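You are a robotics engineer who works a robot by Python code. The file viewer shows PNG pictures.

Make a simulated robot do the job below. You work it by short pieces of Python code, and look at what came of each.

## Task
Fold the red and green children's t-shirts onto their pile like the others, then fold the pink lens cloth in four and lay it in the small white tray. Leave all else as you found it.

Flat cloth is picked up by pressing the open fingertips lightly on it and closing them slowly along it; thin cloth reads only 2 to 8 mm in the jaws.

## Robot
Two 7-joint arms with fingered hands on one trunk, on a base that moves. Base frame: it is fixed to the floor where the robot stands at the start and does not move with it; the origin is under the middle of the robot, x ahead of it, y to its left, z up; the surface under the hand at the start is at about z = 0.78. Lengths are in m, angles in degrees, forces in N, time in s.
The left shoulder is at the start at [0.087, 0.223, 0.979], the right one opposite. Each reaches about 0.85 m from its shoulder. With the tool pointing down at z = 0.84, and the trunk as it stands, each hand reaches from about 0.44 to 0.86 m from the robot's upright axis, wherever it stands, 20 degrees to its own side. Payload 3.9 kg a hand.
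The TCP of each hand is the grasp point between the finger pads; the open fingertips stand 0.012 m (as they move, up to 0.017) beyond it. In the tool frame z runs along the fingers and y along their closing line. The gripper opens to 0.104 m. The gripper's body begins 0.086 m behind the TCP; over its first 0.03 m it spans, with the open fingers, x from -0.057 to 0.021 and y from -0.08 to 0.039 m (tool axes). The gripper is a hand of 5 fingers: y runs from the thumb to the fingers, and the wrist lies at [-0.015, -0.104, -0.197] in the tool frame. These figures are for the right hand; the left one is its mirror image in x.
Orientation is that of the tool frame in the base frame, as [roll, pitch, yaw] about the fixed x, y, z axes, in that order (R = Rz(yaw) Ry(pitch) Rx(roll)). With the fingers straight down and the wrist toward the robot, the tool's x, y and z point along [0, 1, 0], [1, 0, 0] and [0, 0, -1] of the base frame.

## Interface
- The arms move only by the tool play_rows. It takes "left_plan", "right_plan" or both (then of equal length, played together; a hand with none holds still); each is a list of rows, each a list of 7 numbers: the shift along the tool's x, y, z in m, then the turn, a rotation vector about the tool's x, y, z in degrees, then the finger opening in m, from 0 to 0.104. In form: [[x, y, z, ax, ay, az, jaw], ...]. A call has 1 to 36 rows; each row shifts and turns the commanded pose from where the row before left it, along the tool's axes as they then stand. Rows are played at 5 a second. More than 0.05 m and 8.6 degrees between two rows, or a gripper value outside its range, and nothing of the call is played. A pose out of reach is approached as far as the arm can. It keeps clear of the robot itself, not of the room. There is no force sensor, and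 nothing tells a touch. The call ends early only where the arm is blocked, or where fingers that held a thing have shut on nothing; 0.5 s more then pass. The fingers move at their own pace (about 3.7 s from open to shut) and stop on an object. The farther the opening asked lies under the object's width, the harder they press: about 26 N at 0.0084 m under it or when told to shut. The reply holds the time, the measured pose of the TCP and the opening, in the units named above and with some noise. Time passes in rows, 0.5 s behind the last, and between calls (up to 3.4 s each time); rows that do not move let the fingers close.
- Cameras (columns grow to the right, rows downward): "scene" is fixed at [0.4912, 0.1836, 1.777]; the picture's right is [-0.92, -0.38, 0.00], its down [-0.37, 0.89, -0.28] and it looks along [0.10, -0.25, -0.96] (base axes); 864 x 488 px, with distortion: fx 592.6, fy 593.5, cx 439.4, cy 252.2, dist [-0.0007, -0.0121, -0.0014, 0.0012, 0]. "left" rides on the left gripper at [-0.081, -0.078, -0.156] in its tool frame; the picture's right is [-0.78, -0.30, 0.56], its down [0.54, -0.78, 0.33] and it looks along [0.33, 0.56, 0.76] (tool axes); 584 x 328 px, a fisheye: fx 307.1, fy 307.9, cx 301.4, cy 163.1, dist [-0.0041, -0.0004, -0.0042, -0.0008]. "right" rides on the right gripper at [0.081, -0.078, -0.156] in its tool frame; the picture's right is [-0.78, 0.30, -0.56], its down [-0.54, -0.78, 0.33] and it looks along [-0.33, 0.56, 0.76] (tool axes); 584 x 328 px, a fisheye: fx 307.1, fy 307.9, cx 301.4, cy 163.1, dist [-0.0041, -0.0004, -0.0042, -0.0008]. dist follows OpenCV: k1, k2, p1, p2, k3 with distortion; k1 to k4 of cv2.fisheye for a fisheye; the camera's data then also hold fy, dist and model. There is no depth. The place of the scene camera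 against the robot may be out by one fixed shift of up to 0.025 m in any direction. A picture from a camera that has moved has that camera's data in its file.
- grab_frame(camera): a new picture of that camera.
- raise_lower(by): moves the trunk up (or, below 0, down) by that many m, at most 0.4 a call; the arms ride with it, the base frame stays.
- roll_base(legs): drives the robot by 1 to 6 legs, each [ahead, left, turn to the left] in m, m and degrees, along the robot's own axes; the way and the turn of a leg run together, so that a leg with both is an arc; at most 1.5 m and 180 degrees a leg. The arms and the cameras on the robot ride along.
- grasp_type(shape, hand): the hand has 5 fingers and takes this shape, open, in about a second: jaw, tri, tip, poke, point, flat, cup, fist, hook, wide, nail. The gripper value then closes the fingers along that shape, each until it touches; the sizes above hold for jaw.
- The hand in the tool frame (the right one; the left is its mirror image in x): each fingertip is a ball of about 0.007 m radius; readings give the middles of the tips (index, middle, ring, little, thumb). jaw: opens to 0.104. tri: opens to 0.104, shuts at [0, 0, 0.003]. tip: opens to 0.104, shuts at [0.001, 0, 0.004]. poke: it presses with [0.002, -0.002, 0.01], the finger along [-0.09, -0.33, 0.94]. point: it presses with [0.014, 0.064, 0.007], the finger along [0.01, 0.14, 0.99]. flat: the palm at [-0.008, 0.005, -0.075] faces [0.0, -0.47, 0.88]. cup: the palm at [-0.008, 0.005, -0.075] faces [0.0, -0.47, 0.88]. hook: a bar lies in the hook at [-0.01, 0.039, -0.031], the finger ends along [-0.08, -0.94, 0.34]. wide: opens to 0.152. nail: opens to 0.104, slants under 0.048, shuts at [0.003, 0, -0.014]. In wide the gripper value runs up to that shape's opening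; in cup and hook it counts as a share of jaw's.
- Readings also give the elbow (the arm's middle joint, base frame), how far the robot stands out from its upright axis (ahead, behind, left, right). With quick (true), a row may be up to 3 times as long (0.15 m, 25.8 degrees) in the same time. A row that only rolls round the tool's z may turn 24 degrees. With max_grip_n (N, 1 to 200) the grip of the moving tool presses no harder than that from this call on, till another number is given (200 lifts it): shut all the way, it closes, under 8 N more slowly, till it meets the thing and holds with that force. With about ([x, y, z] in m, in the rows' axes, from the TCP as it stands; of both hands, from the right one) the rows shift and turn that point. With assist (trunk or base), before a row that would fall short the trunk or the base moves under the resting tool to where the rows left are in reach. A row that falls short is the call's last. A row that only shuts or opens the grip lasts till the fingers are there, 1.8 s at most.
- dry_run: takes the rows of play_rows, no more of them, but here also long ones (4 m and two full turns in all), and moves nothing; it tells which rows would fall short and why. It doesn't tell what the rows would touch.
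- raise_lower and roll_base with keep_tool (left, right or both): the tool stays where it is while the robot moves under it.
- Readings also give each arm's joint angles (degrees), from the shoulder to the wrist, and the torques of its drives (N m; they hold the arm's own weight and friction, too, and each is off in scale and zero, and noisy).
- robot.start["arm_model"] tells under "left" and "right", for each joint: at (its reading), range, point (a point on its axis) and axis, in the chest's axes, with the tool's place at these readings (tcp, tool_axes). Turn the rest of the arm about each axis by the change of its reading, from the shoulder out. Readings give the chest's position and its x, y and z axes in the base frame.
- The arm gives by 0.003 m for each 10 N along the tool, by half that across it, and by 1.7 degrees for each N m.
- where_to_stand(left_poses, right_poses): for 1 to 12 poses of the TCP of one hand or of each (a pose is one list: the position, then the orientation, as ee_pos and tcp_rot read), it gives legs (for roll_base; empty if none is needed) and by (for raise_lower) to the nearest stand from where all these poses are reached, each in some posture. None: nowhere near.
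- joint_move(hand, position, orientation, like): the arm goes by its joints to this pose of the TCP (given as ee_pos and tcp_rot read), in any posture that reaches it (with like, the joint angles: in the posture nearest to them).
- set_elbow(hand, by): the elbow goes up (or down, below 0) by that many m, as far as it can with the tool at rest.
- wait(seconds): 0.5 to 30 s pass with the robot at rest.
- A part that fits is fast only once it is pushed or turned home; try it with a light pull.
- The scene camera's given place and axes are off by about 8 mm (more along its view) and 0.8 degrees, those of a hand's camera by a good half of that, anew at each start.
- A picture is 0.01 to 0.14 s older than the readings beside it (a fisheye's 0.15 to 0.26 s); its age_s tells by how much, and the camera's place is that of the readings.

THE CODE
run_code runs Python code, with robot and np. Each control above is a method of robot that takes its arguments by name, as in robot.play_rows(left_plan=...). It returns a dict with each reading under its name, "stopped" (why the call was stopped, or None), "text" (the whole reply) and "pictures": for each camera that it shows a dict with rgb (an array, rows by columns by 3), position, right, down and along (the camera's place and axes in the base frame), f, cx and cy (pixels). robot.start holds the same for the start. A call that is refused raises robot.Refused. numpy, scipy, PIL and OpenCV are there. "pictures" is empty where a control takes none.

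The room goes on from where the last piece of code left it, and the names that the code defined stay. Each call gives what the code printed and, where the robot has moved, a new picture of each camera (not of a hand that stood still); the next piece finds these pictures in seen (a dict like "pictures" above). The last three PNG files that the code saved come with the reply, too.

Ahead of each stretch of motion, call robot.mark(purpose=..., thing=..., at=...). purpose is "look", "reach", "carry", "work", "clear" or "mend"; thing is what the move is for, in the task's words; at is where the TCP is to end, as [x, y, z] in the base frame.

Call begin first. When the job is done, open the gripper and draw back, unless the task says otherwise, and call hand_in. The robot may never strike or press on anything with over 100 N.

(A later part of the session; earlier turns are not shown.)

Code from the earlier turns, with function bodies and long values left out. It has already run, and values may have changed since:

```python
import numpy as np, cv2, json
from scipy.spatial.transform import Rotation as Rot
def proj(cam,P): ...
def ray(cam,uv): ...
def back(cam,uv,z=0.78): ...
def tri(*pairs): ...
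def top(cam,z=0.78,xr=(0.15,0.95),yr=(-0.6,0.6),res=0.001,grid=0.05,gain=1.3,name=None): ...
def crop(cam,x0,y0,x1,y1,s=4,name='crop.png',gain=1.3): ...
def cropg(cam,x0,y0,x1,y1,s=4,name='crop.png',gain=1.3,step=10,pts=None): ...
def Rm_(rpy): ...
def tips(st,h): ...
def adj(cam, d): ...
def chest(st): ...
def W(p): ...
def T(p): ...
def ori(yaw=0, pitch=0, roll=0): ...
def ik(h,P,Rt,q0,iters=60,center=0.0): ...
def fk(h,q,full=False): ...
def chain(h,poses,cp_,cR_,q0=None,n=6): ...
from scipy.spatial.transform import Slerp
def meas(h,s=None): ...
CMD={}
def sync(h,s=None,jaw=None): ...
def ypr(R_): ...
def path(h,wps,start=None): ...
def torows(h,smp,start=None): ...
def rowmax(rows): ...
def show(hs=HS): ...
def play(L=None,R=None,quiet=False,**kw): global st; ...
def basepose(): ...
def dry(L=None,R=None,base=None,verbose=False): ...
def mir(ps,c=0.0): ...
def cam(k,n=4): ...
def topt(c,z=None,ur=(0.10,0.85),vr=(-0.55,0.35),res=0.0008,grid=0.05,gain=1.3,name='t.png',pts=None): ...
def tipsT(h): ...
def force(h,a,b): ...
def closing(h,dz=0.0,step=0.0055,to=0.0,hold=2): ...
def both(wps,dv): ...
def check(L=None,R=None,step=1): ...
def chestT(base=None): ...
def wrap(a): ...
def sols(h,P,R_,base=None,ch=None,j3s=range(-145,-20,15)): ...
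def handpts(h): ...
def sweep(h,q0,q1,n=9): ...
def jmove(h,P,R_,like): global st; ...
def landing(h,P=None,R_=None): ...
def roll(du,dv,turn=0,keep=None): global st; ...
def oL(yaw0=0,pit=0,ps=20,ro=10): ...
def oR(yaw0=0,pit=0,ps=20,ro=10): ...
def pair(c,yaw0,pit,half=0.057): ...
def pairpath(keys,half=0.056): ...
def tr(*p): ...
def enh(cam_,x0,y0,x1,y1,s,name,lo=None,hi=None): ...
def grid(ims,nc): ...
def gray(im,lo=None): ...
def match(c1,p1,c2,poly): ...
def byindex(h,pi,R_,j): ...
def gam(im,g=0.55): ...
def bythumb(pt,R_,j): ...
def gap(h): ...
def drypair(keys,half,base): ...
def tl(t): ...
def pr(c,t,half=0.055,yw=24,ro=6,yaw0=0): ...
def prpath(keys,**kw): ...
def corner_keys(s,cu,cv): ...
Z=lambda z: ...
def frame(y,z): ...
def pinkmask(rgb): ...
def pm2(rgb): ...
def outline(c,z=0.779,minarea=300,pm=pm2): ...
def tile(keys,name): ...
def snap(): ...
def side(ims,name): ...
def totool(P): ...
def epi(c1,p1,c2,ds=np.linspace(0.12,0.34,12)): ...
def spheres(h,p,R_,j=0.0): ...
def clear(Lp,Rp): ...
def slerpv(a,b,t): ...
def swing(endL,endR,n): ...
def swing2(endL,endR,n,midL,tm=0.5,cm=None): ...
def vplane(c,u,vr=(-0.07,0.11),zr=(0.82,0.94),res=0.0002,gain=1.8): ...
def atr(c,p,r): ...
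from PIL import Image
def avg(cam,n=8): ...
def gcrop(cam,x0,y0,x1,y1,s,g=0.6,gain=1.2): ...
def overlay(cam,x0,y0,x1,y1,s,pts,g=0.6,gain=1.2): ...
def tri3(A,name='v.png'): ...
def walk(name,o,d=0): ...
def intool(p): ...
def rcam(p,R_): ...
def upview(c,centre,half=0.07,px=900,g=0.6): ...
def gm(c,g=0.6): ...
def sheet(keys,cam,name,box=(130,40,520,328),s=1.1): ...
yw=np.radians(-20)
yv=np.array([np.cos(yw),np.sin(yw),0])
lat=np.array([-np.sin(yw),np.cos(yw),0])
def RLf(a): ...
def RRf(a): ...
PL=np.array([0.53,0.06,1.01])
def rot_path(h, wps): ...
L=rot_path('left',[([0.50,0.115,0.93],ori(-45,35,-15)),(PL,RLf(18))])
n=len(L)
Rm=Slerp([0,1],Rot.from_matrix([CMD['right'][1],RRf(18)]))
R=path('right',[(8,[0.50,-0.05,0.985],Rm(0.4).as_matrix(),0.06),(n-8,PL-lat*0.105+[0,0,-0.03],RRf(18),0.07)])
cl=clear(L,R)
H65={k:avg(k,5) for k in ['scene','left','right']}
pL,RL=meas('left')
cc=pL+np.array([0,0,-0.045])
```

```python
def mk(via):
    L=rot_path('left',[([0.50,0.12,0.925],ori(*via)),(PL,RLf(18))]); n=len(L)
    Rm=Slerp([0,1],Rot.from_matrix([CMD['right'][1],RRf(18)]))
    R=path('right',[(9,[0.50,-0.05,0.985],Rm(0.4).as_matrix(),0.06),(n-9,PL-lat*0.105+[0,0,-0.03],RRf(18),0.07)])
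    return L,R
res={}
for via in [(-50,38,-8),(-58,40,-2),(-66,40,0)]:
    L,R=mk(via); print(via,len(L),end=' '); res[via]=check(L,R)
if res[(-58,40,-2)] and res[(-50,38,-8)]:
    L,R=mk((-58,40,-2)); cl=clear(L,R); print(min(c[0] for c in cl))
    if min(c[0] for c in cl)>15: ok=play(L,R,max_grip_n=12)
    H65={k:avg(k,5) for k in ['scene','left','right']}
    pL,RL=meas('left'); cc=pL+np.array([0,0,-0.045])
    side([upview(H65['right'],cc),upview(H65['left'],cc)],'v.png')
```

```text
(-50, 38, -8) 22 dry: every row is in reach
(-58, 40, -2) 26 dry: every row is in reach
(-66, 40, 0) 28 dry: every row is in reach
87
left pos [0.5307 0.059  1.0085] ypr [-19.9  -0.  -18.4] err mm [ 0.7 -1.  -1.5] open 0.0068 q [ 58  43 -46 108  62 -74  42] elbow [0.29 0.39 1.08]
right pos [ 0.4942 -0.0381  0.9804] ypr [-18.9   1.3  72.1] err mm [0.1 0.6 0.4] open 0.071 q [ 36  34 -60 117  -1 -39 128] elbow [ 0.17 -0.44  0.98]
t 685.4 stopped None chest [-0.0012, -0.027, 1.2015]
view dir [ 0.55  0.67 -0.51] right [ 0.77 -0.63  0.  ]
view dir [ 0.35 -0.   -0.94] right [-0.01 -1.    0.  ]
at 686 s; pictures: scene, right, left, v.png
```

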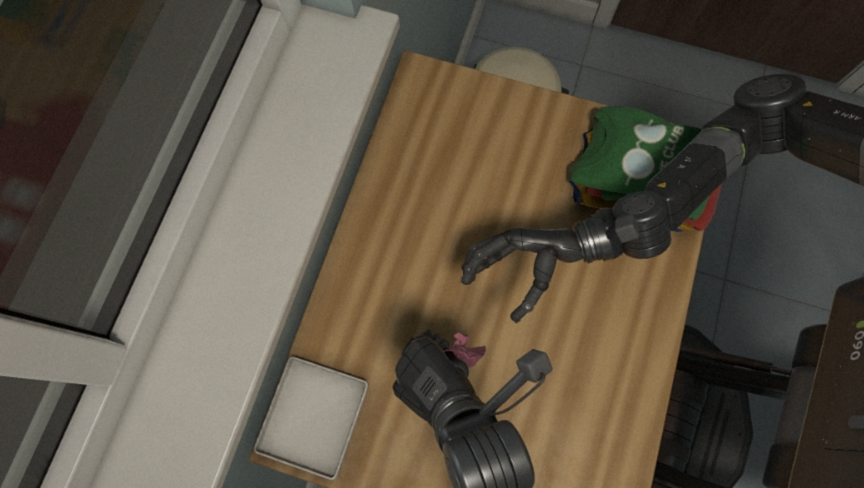

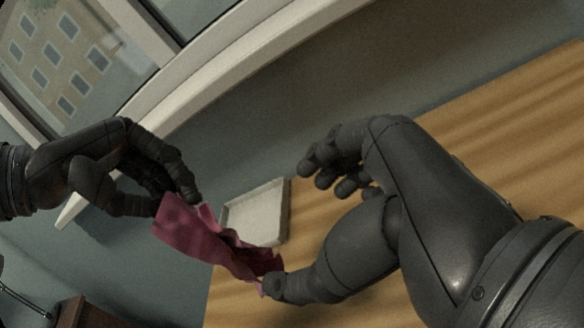

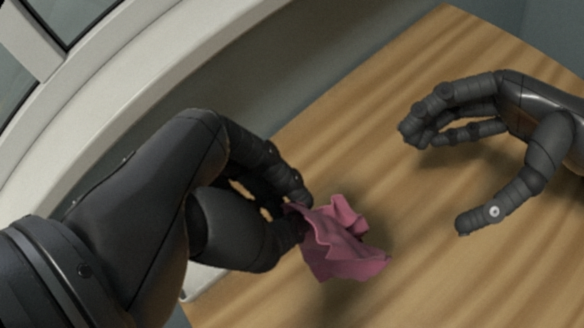

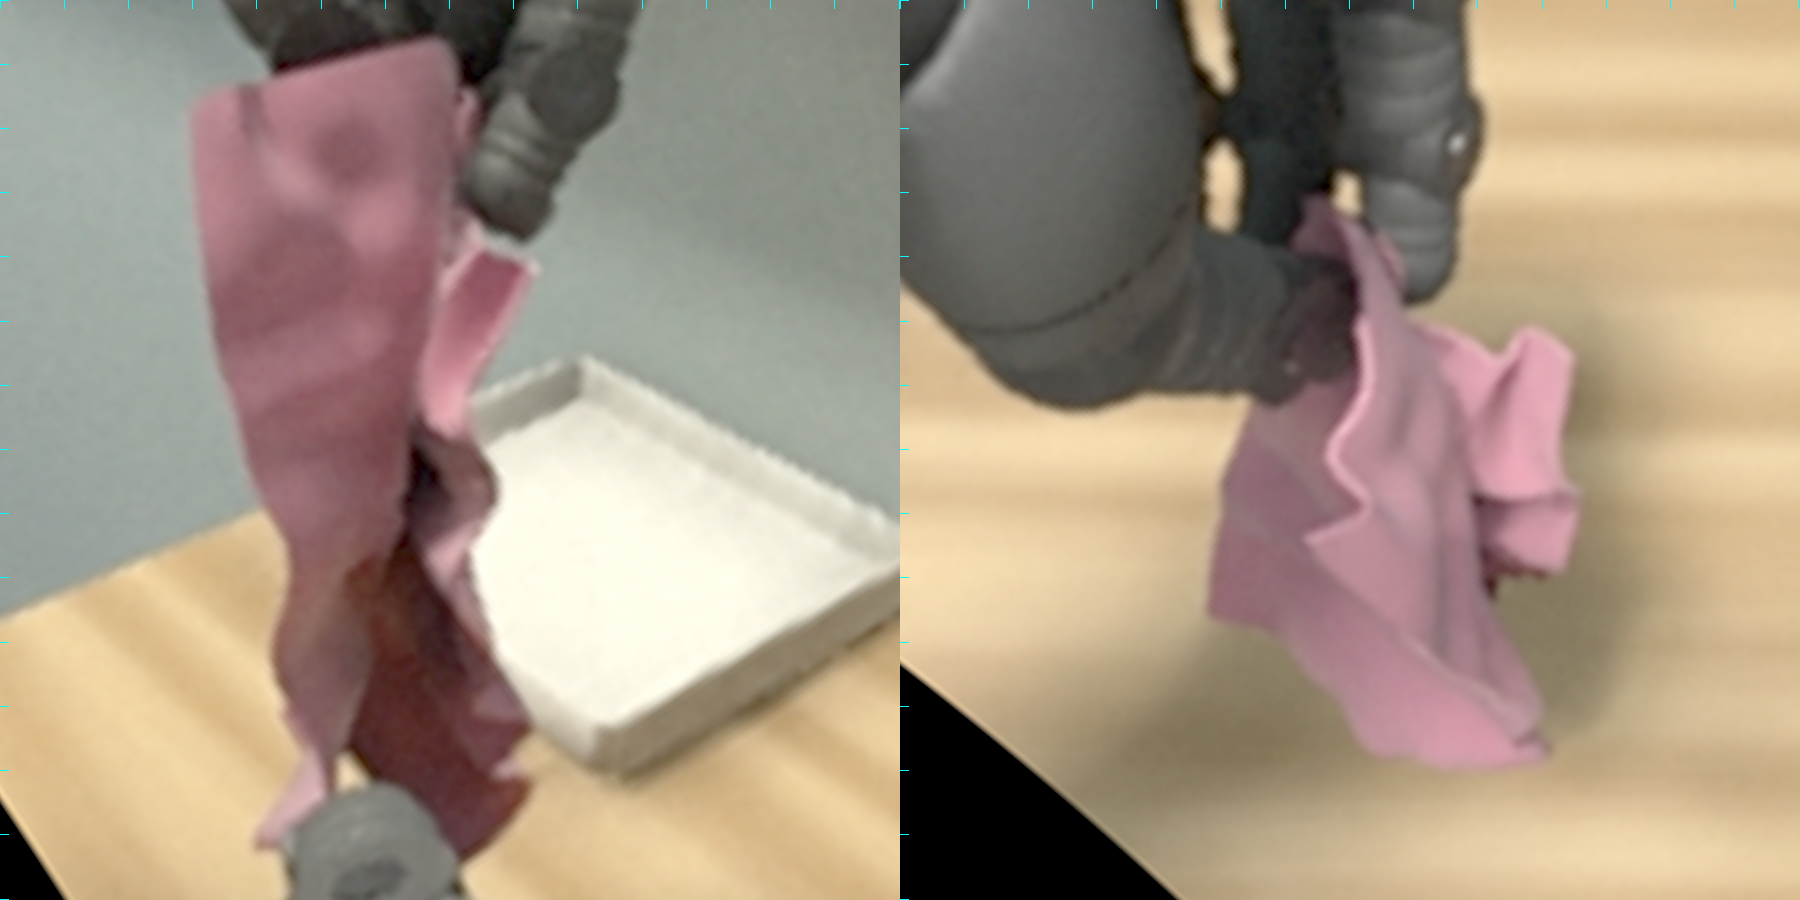

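```python
side([gcrop(H65['right'],140,180,300,310,7,g=0.5),gcrop(H65['left'],275,180,400,295,7)],'v.png')
Image.fromarray(gcrop(H65['scene'],435,320,505,380,10)).save('w.png')
```

```text
at 686 s; pictures: v.png, w.png
```

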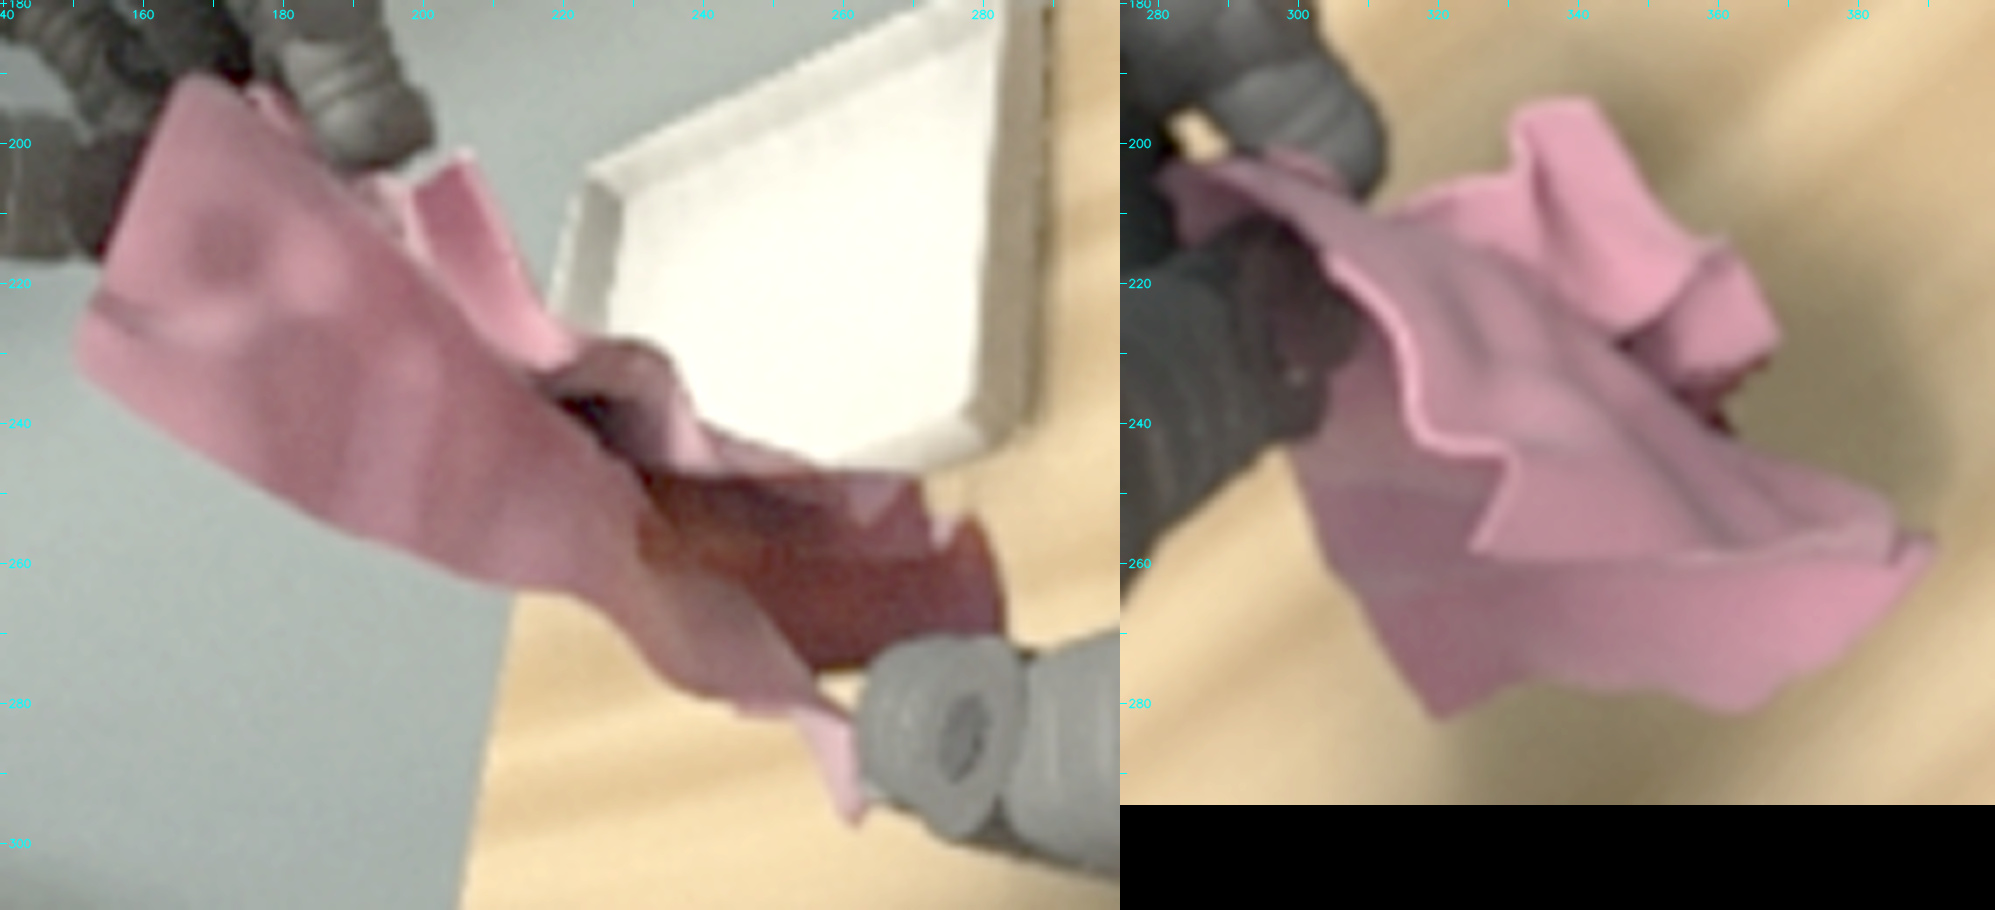

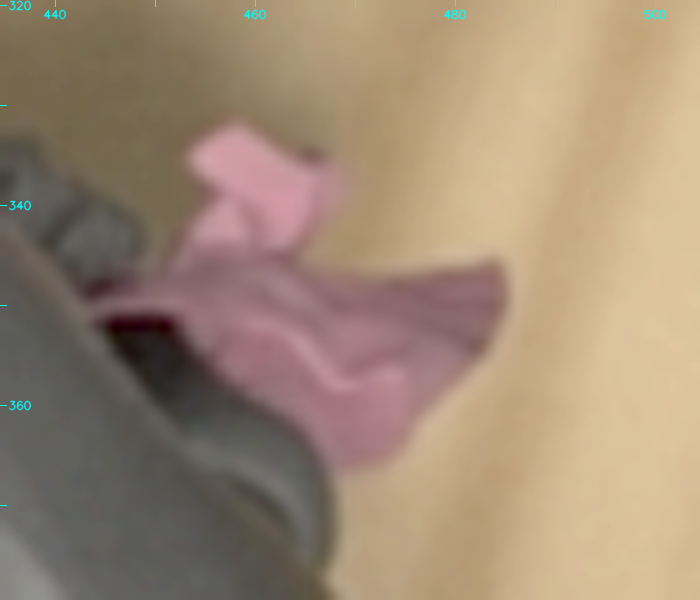

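```python
l,r=H65['left'],H65['right']; pL,RL=meas('left')
def loc(p): d=np.array(p)-pL; return np.round([d@yv,d@lat,d[2]],4)
for n,a,b in [('index tip',(304,199),(191,196)),('C',(325,258),(150,230)),('B',(342,194),(206,201)),('B2',(331,196),(206,201)),('B3',(342,194),(197,208)),('D',(391,257),(262,297)),('n1',(369,227),(240,247)),('n2',(361,213),(233,229)),('top',(281,204),(168,190))]:
    print(n,end=' '); p=tr((l,a),(r,b)); print('    y,lat,z',loc(p))
im=gcrop(r,140,180,310,320,8,g=0.5).copy()
for uv,col in [((320,282),(255,0,0)),((363,281),(0,255,0)),((391,257),(0,0,255)),((385,252),(255,255,0)),((361,240),(255,255,255))]:
    rs=np.arange(0.22,0.33,0.01); P_=np.array([atr(l,uv,x) for x in rs]); q=proj(r,W(P_))
    for x,qq in zip(rs,q):
        c=(int((qq[0]-140+.5)*8),int((qq[1]-180+.5)*8)); cv2.circle(im,c,3,col,-1); cv2.putText(im,'%d'%round(x*100),(c[0]+4,c[1]),0,0.4,col,1)
    print(uv,[loc(atr(l,uv,x)).tolist() for x in (0.26,0.28,0.30)])
Image.fromarray(im).save('v.png')
```

```text
index tip [0.5375 0.0515 1.0104] [[1.0, 3.7], [0.4, -2.9]]
    y,lat,z [ 0.009  -0.0047  0.0019]
C [0.495  0.0645 1.0274] [[0.7, 2.2], [0.4, -1.5]]
    y,lat,z [-0.0354 -0.007   0.0189]
B [0.5247 0.0314 1.0073] [[0.7, 2.8], [0.3, -2.3]]
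    y,lat,z [ 0.0038 -0.028  -0.0012]
B2 [0.53   0.0369 1.004 ] [[0.8, 3.2], [0.4, -2.6]]
    y,lat,z [ 0.007  -0.021  -0.0045]
B3 [0.5193 0.0337 1.0124] [[2.3, 7.9], [0.9, -6.6]]
    y,lat,z [-0.0021 -0.0276  0.0039]
D [0.4812 0.0294 0.935 ] [[3.3, 8.1], [1.8, -8.4]]
    y,lat,z [-0.0364 -0.0447 -0.0735]
n1 [0.507  0.0286 0.9675] [[1.4, 4.3], [0.8, -4.0]]
    y,lat,z [-0.0119 -0.0366 -0.041 ]
n2 [0.5158 0.0271 0.9792] [[1.1, 3.6], [0.6, -3.2]]
    y,lat,z [-0.0031 -0.035  -0.0293]
top [0.5371 0.064  1.0261] [[0.8, 3.1], [0.3, -2.2]]
    y,lat,z [0.0043 0.0069 0.0176]
(320, 282) [[-0.025, 0.0165, -0.0768], [-0.0209, 0.0199, -0.096], [-0.0168, 0.0233, -0.1153]]
(363, 281) [[-0.0367, -0.0166, -0.0825], [-0.0336, -0.0157, -0.1023], [-0.0304, -0.0148, -0.122]]
(391, 257) [[-0.0277, -0.0454, -0.0806], [-0.0239, -0.0468, -0.1001], [-0.02, -0.0481, -0.1197]]
(385, 252) [[-0.0219, -0.0425, -0.0795], [-0.0176, -0.0436, -0.099], [-0.0133, -0.0447, -0.1185]]
(361, 240) [[-0.0049, -0.028, -0.0756], [0.0007, -0.028, -0.0948], [0.0063, -0.028, -0.114]]
at 686 s; pictures: v.png
```

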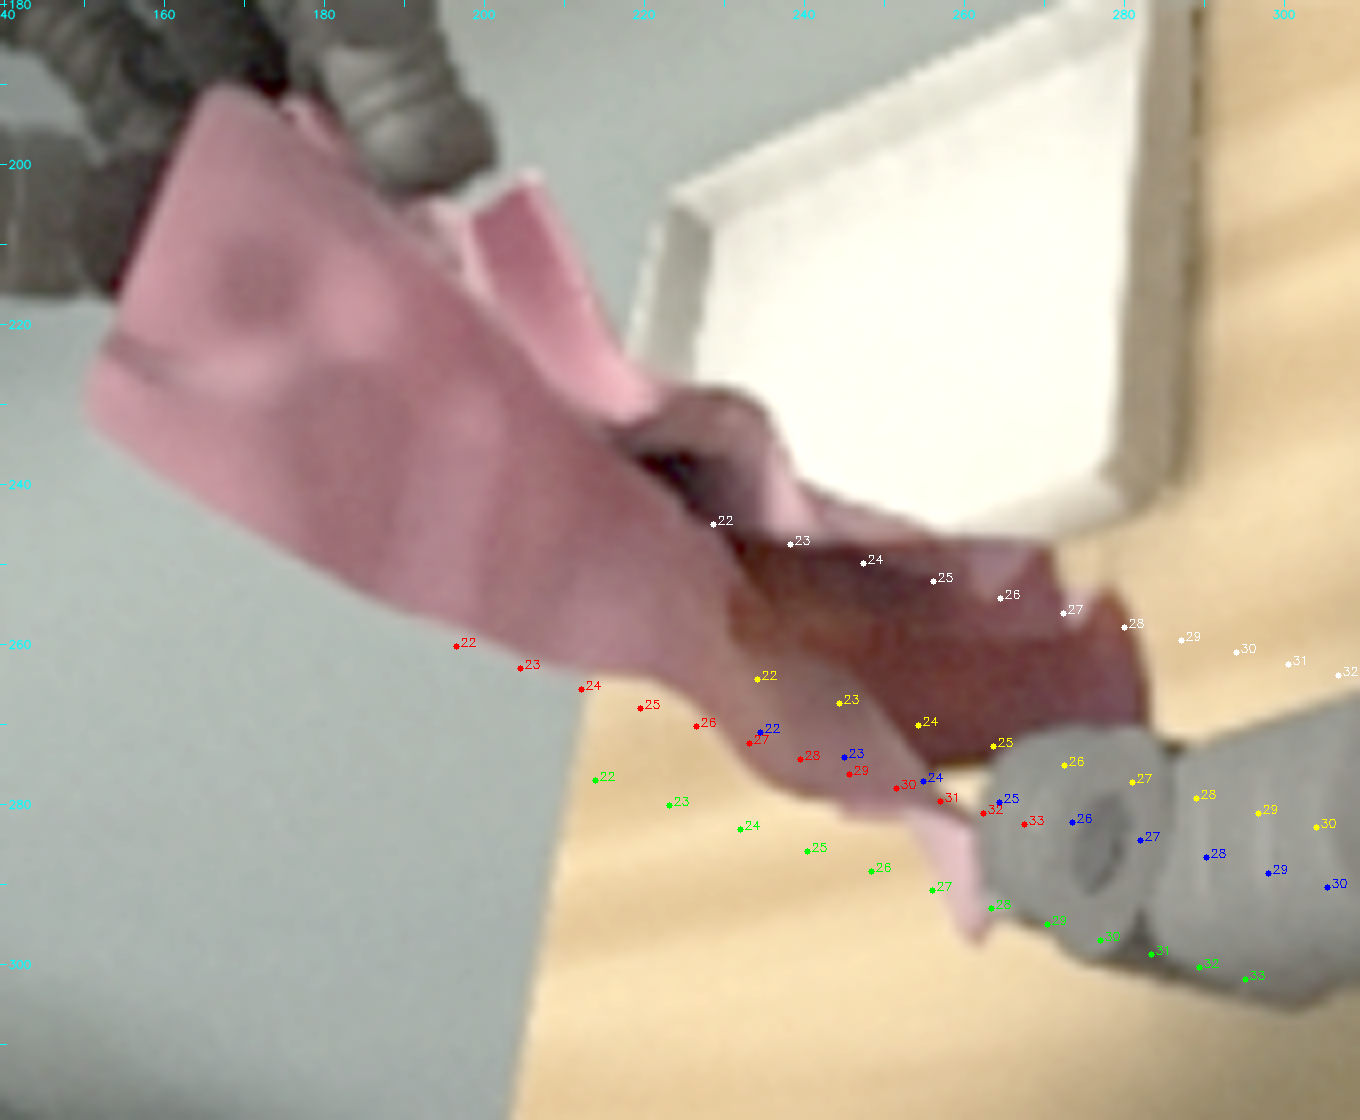

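```python
robot.mark(purpose='work',thing='pink lens cloth: lay it out and smooth it',at=W([0.42,0.304,0.795]).tolist())
L=path('left',[(8,[0.48,0.105,0.945],ori(-58,12,-8),None),(6,[0.44,0.145,0.889],ori(-82,22,0),None),(5,[0.428,0.215,0.862],ori(-88,34,0),None),(5,[0.422,0.272,0.822],ori(-90,45,0),None),(5,[0.42,0.304,0.796],ori(-90,50,0),None)])
n=len(L)
Rt=ori(50,28,0)
Rm=Slerp([0,1],Rot.from_matrix([CMD['right'][1],Rt]))
R=path('right',[(8,[0.46,-0.05,0.97],Rm(0.35).as_matrix(),0.05),(10,[0.42,-0.01,0.91],Rm(0.9).as_matrix(),0.02),(n-18,[0.41,0.11,0.85],Rt,0.02)])
print(rowmax(torows('left',L)),rowmax(torows('right',R)))
cl=clear(L,R); print(min(c[0] for c in cl))
if min(c[0] for c in cl)>15 and check(L,R):
    ok=play(L,R,max_grip_n=12)
    H66={k:avg(k,5) for k in ['scene','left','right']}
    side([topt(gm(H66['right']),0.783,(0.36,0.50),(0.16,0.34),0.0002,0.02,1.2,None),gcrop(H66['left'],250,110,450,260,4)],'v.png')
```

```text
(np.float64(0.016), np.float64(4.8)) (np.float64(0.0153), np.float64(4.8))
87
dry: every row is in reach
left pos [0.4207 0.3031 0.7945] ypr [-89.9  50.3  -0.2] err mm [ 0.7 -0.9 -1.5] open 0.0068 q [  29   44  -27   31  134 -109 -121] elbow [0.2 0.4 1. ]
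right pos [0.4101 0.111  0.8499] ypr [49.8 28.2 -0.1] err mm [ 0.1  1.  -0.1] open 0.0214 q [  61   14 -101  104   -6  -41   75] elbow [ 0.28 -0.34  1.03]
t 692.0 stopped None chest [-0.0017, -0.0252, 1.2018]
at 692 s; pictures: scene, right, left, v.png
```

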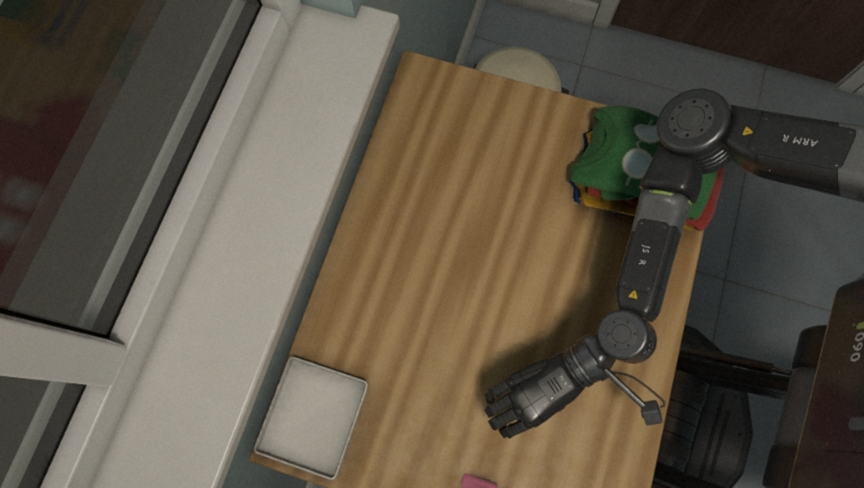

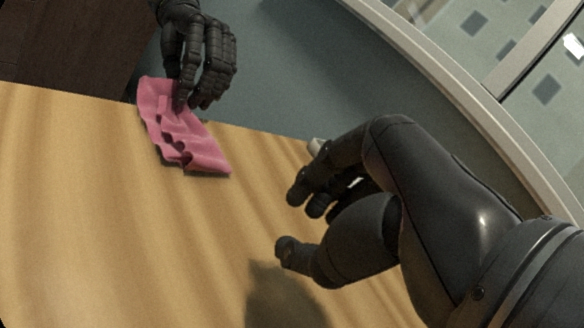

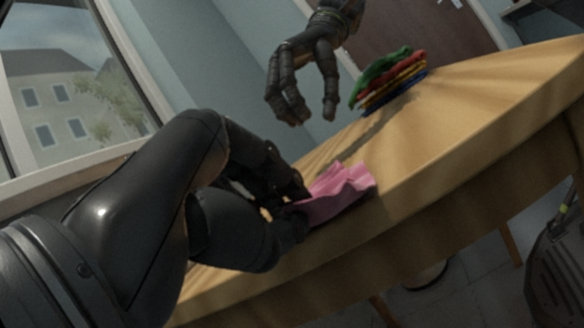

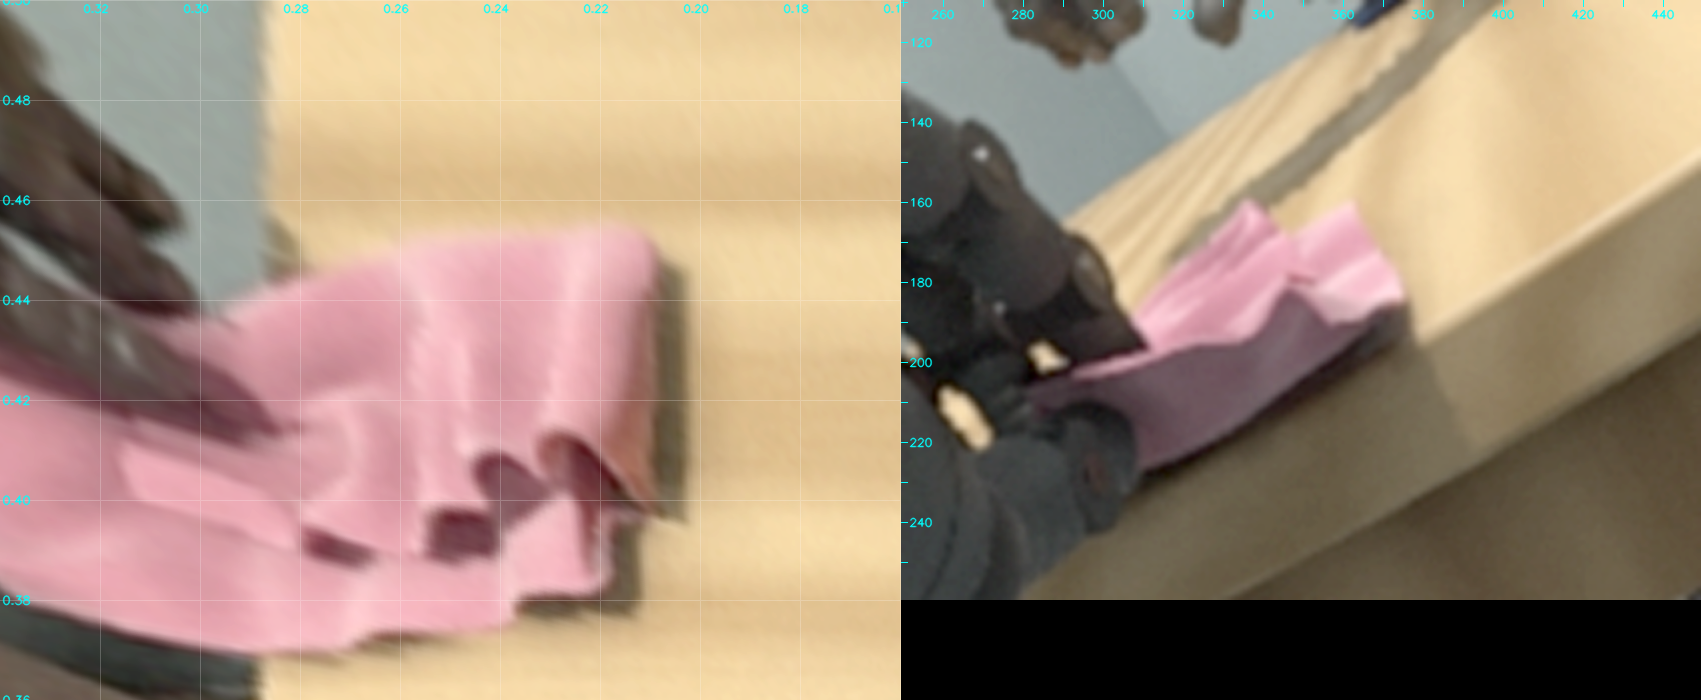

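```python
side([gcrop(H66['right'],130,70,245,185,8,g=0.7,gain=1.3),gcrop(H66['scene'],450,460,510,488,12)],'v.png')
```

```text
at 692 s; pictures: v.png
```

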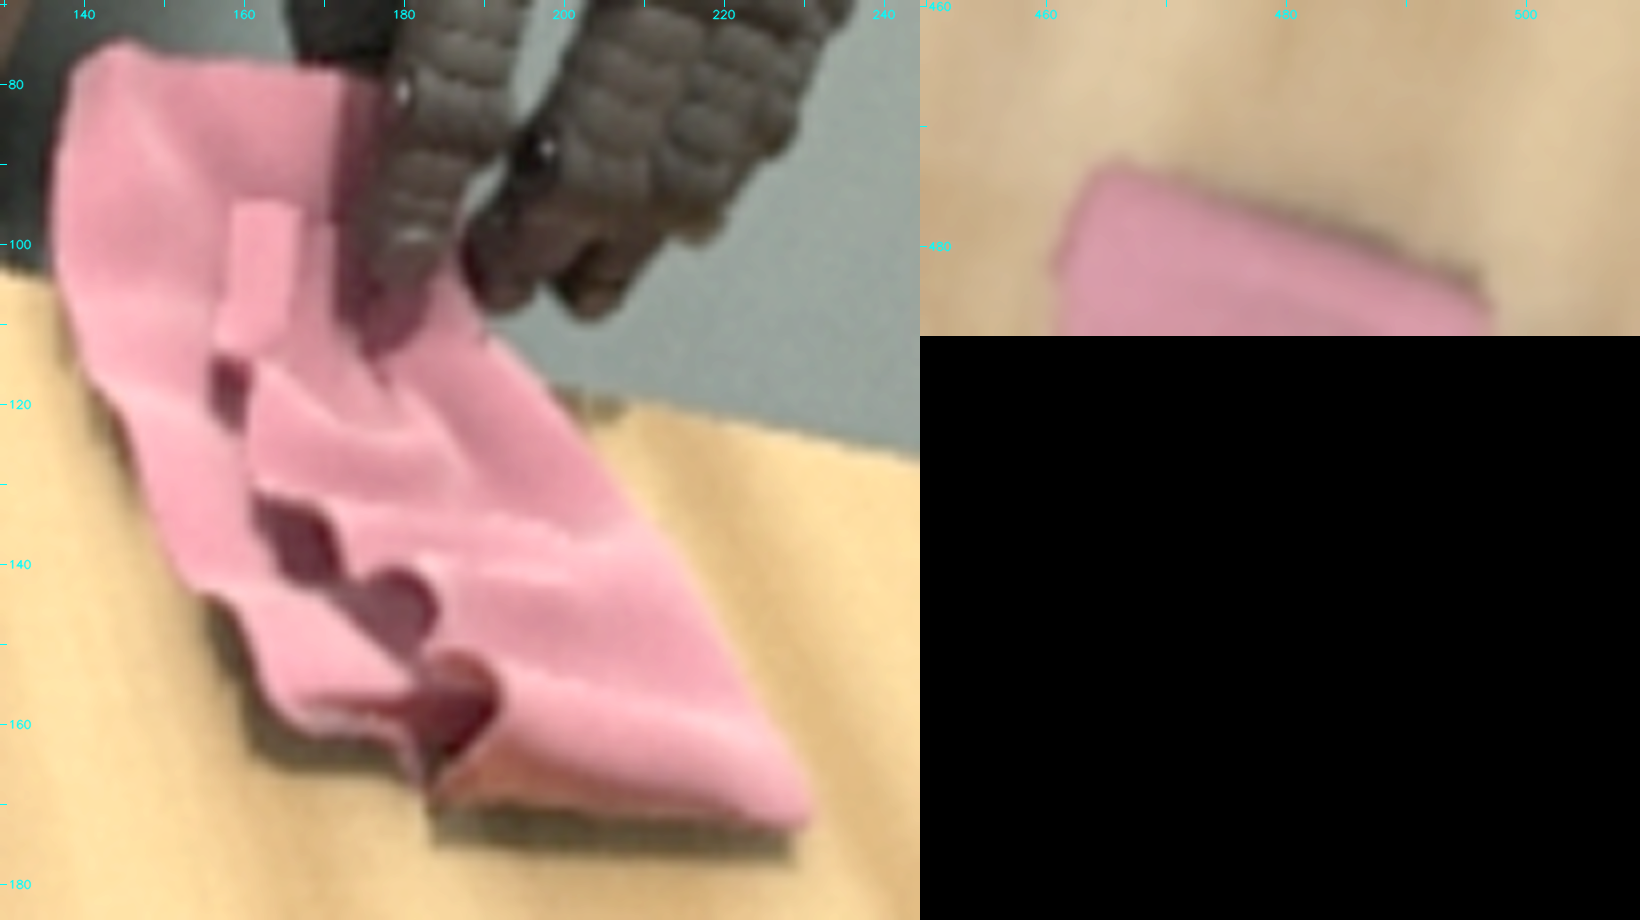

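```python
robot.mark(purpose='work',thing='pink lens cloth: stroke it flat',at=W([0.43,0.20,0.80]).tolist())
Rt=ori(45,28,0); j=0.02
bt=lambda u,v,z: bythumb([u,v,z],Rt,j)
R=path('right',[(6,bt(0.421,0.235,0.825),Rt,j),(3,bt(0.421,0.252,0.803),Rt,j),(3,bt(0.421,0.252,0.7865),Rt,j)])
R+=path('right',[(8,bt(0.423,0.218,0.7865),Rt,j)],start=R[-1])
Lh=[CMD['left']]
cl=clear(Lh,R); print([c[0] for c in cl])
if min(c[0] for c in cl)>2 and check(None,R):
    ok=play(None,R)
    H67={k:avg(k,5) for k in ['left','right']}
    print(np.round(tipsT('right')[4],4))
    side([topt(gm(H67['right']),0.783,(0.36,0.50),(0.16,0.34),0.0002,0.02,1.2,None),gcrop(H67['left'],250,110,450,260,4)],'v.png')
```

```text
[149, 127, 99, 71, 46, 28, 19, 13, 11, 9, 6, 5, 7, 11, 16, 21, 27, 32, 36, 38]
dry: every row is in reach
right pos [0.4316 0.2326 0.8013] ypr [45.2 28.2  0.2] err mm [-1.3  4.6  3.9] open 0.0214 q [ 48  -9 -94  74 -12 -39  71] elbow [ 0.26 -0.21  0.98]
t 696.5 stopped None chest [-0.0021, -0.0245, 1.2015]
[0.422  0.2244 0.7899]
at 696 s; pictures: scene, right, v.png
```

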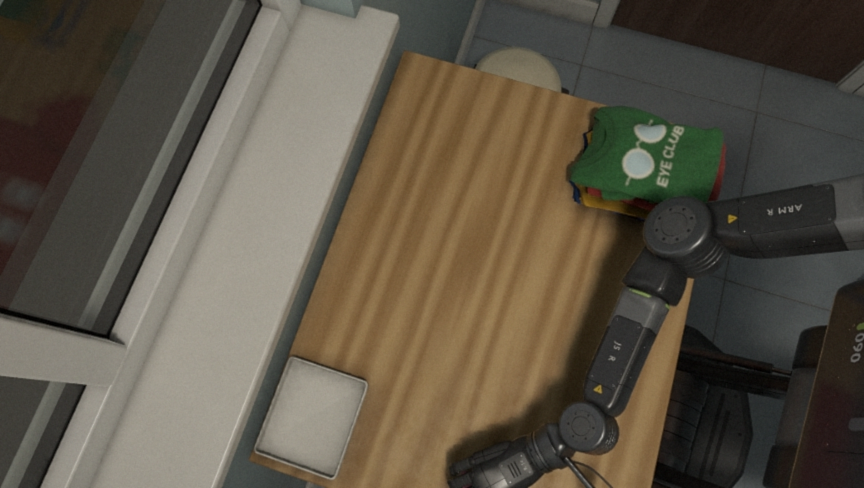

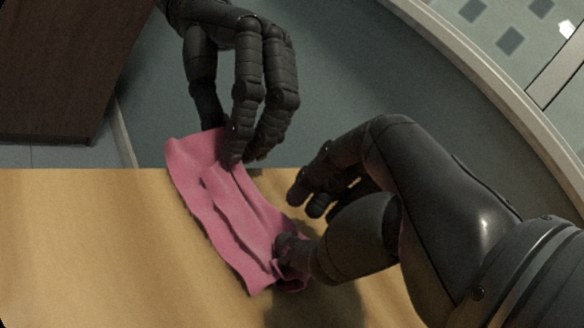

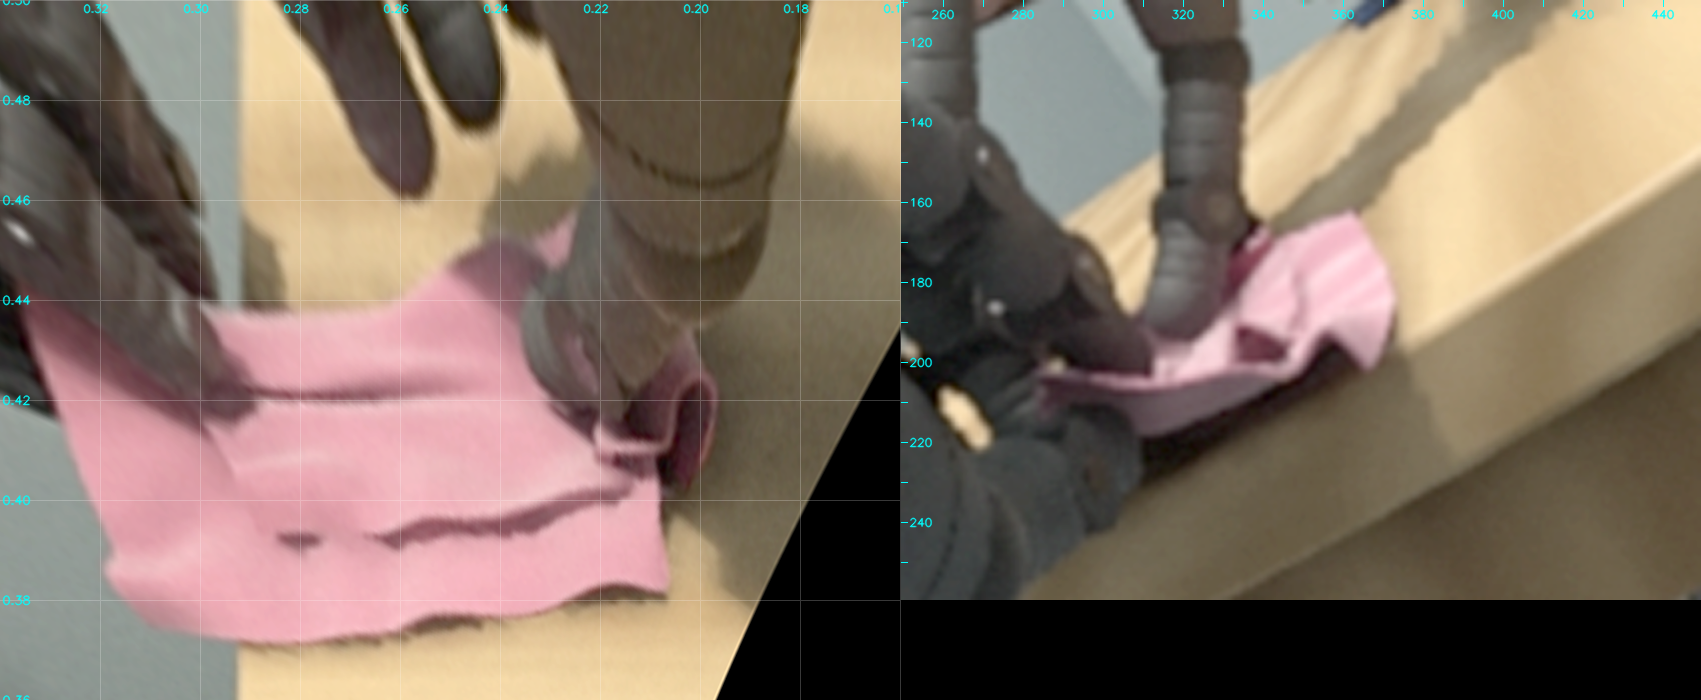

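```python
show(['left'])
side([gcrop(H67['right'],225,210,335,310,9,g=0.55,gain=1.3),gcrop(H67['left'],290,145,390,225,8)],'v.png')
```

```text
left pos [0.4201 0.3012 0.7933] ypr [-89.9  50.3  -0.2] err mm [ 0.1 -2.8 -2.7] open 0.0062 q [  29   44  -27   32  135 -109 -121] elbow [0.2  0.4  0.99]
t 696.5 stopped None chest [-0.0021, -0.0245, 1.2015]
at 696 s; pictures: v.png
```

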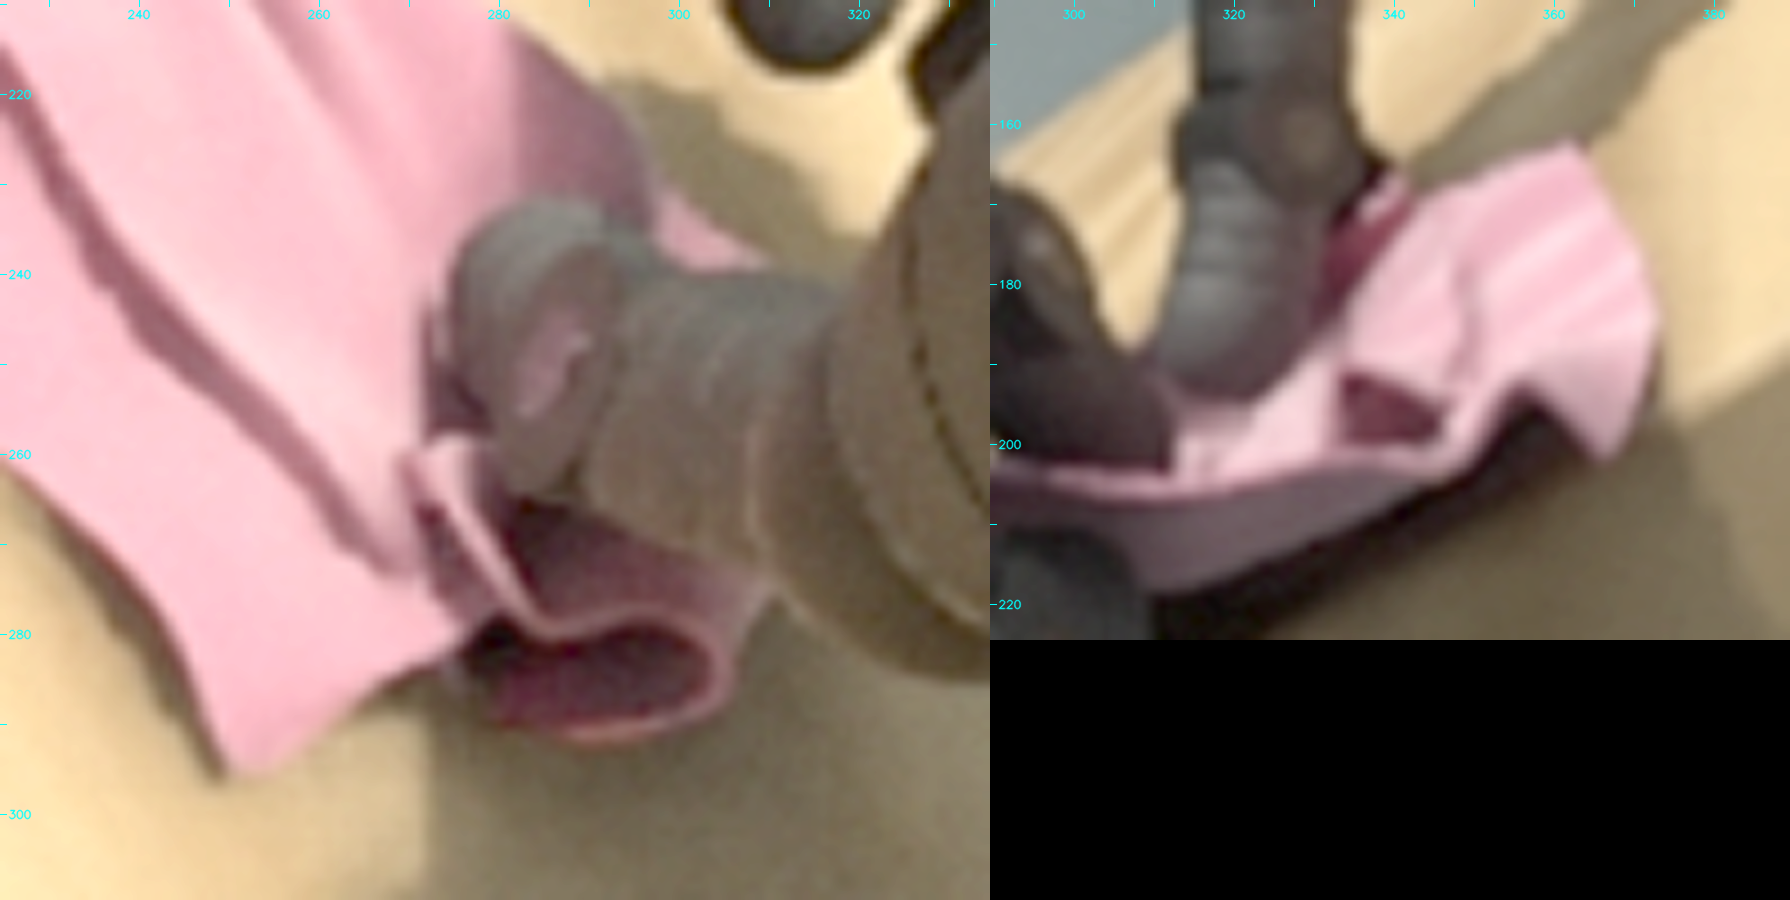

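```python
R=path('right',[(2,bt(0.423,0.218,0.7885),Rt,j),(12,bt(0.426,0.172,0.788),Rt,j),(2,bt(0.426,0.163,0.790),Rt,j),(4,bt(0.420,0.150,0.825),Rt,j)])
if check(None,R):
    ok=play(None,R)
    show(['left'])
    H68={k:avg(k,5) for k in ['scene','left','right']}
    side([topt(gm(H68['right']),0.783,(0.36,0.50),(0.14,0.34),0.0002,0.02,1.2,None),gcrop(H68['left'],250,110,450,260,4)],'v.png')
```

```text
dry: every row is in reach
right pos [0.4315 0.1608 0.8356] ypr [45.  27.9 -0.2] err mm [ 1.5  0.9 -0.3] open 0.0197 q [ 53   4 -94  92  -6 -44  69] elbow [ 0.27 -0.28  1.  ]
t 701.6 stopped None chest [-0.0015, -0.0247, 1.2012]
left pos [0.4205 0.303  0.7938] ypr [-90.   50.3  -0.3] err mm [ 0.5 -1.  -2.2] open 0.0062 q [  29   44  -27   31  135 -109 -121] elbow [0.2  0.4  0.99]
t 701.6 stopped None chest [-0.0015, -0.0247, 1.2012]
at 702 s; pictures: scene, right, v.png
```

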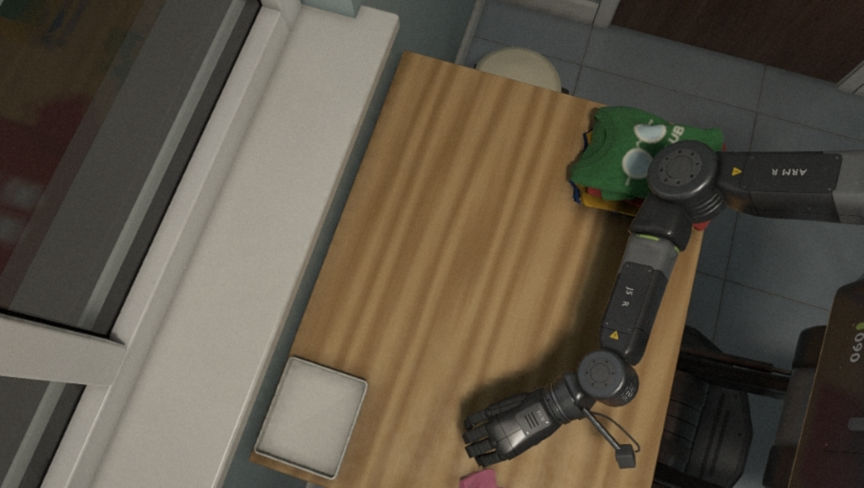

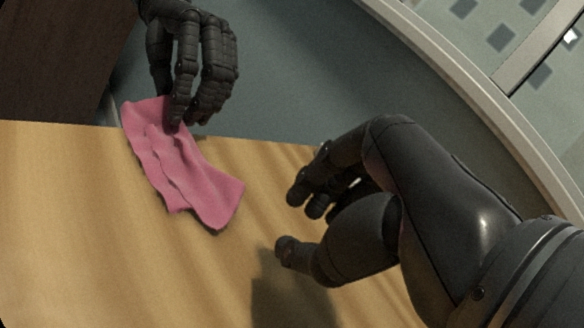

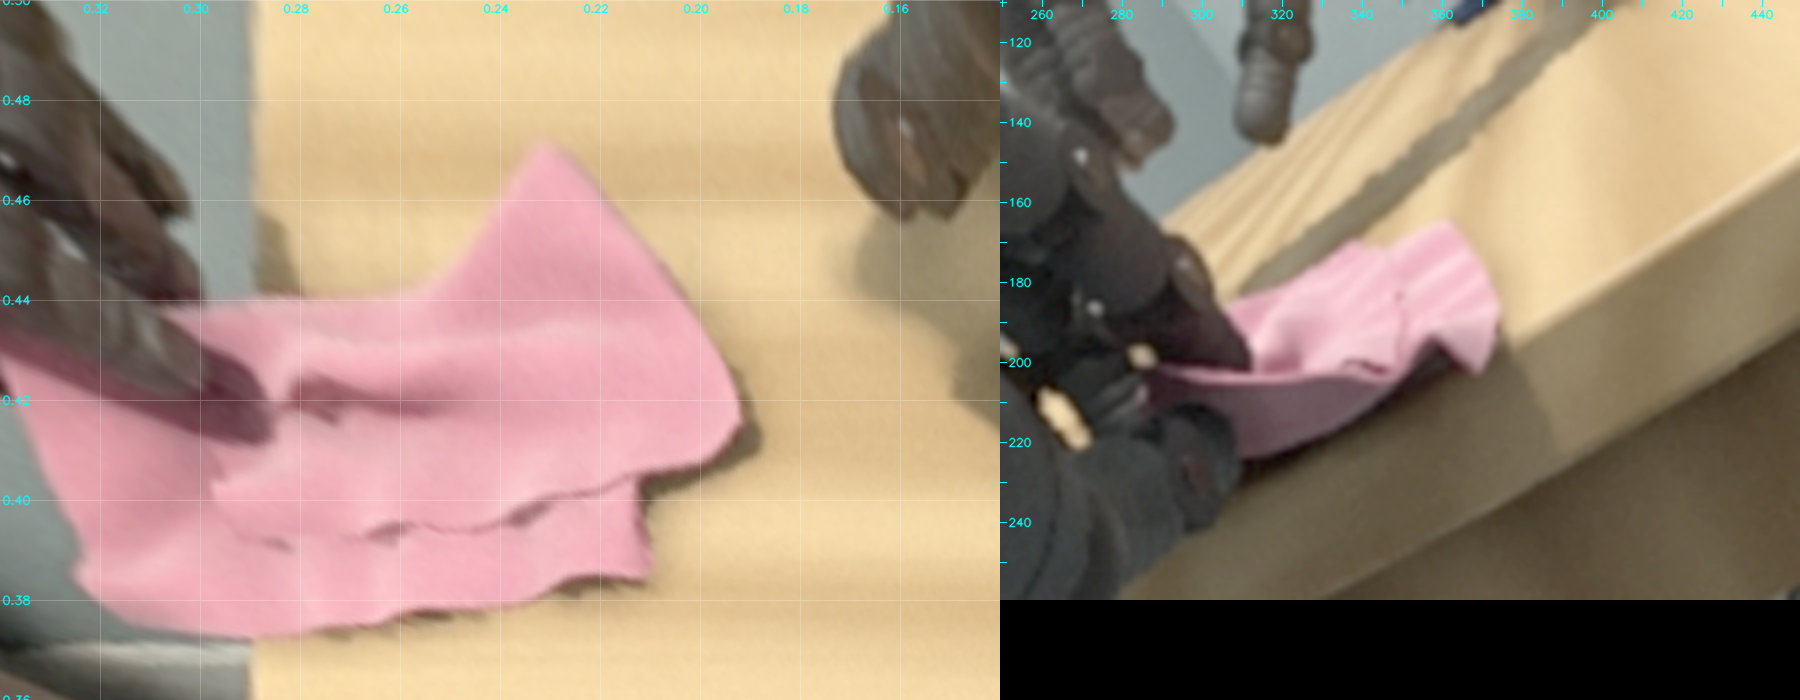

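```python
side([gcrop(H68['right'],110,85,255,245,6,g=0.8,gain=1.4),gcrop(H68['scene'],450,455,510,488,13)],'v.png')
side([topt(gm(H68['scene']),0.783,(0.36,0.50),(0.14,0.34),0.00025,0.02,1.2,None),topt(gm(H68['right']),0.783,(0.36,0.50),(0.14,0.34),0.00025,0.02,1.2,None)],'w.png')
```

```text
at 702 s; pictures: v.png, w.png
```

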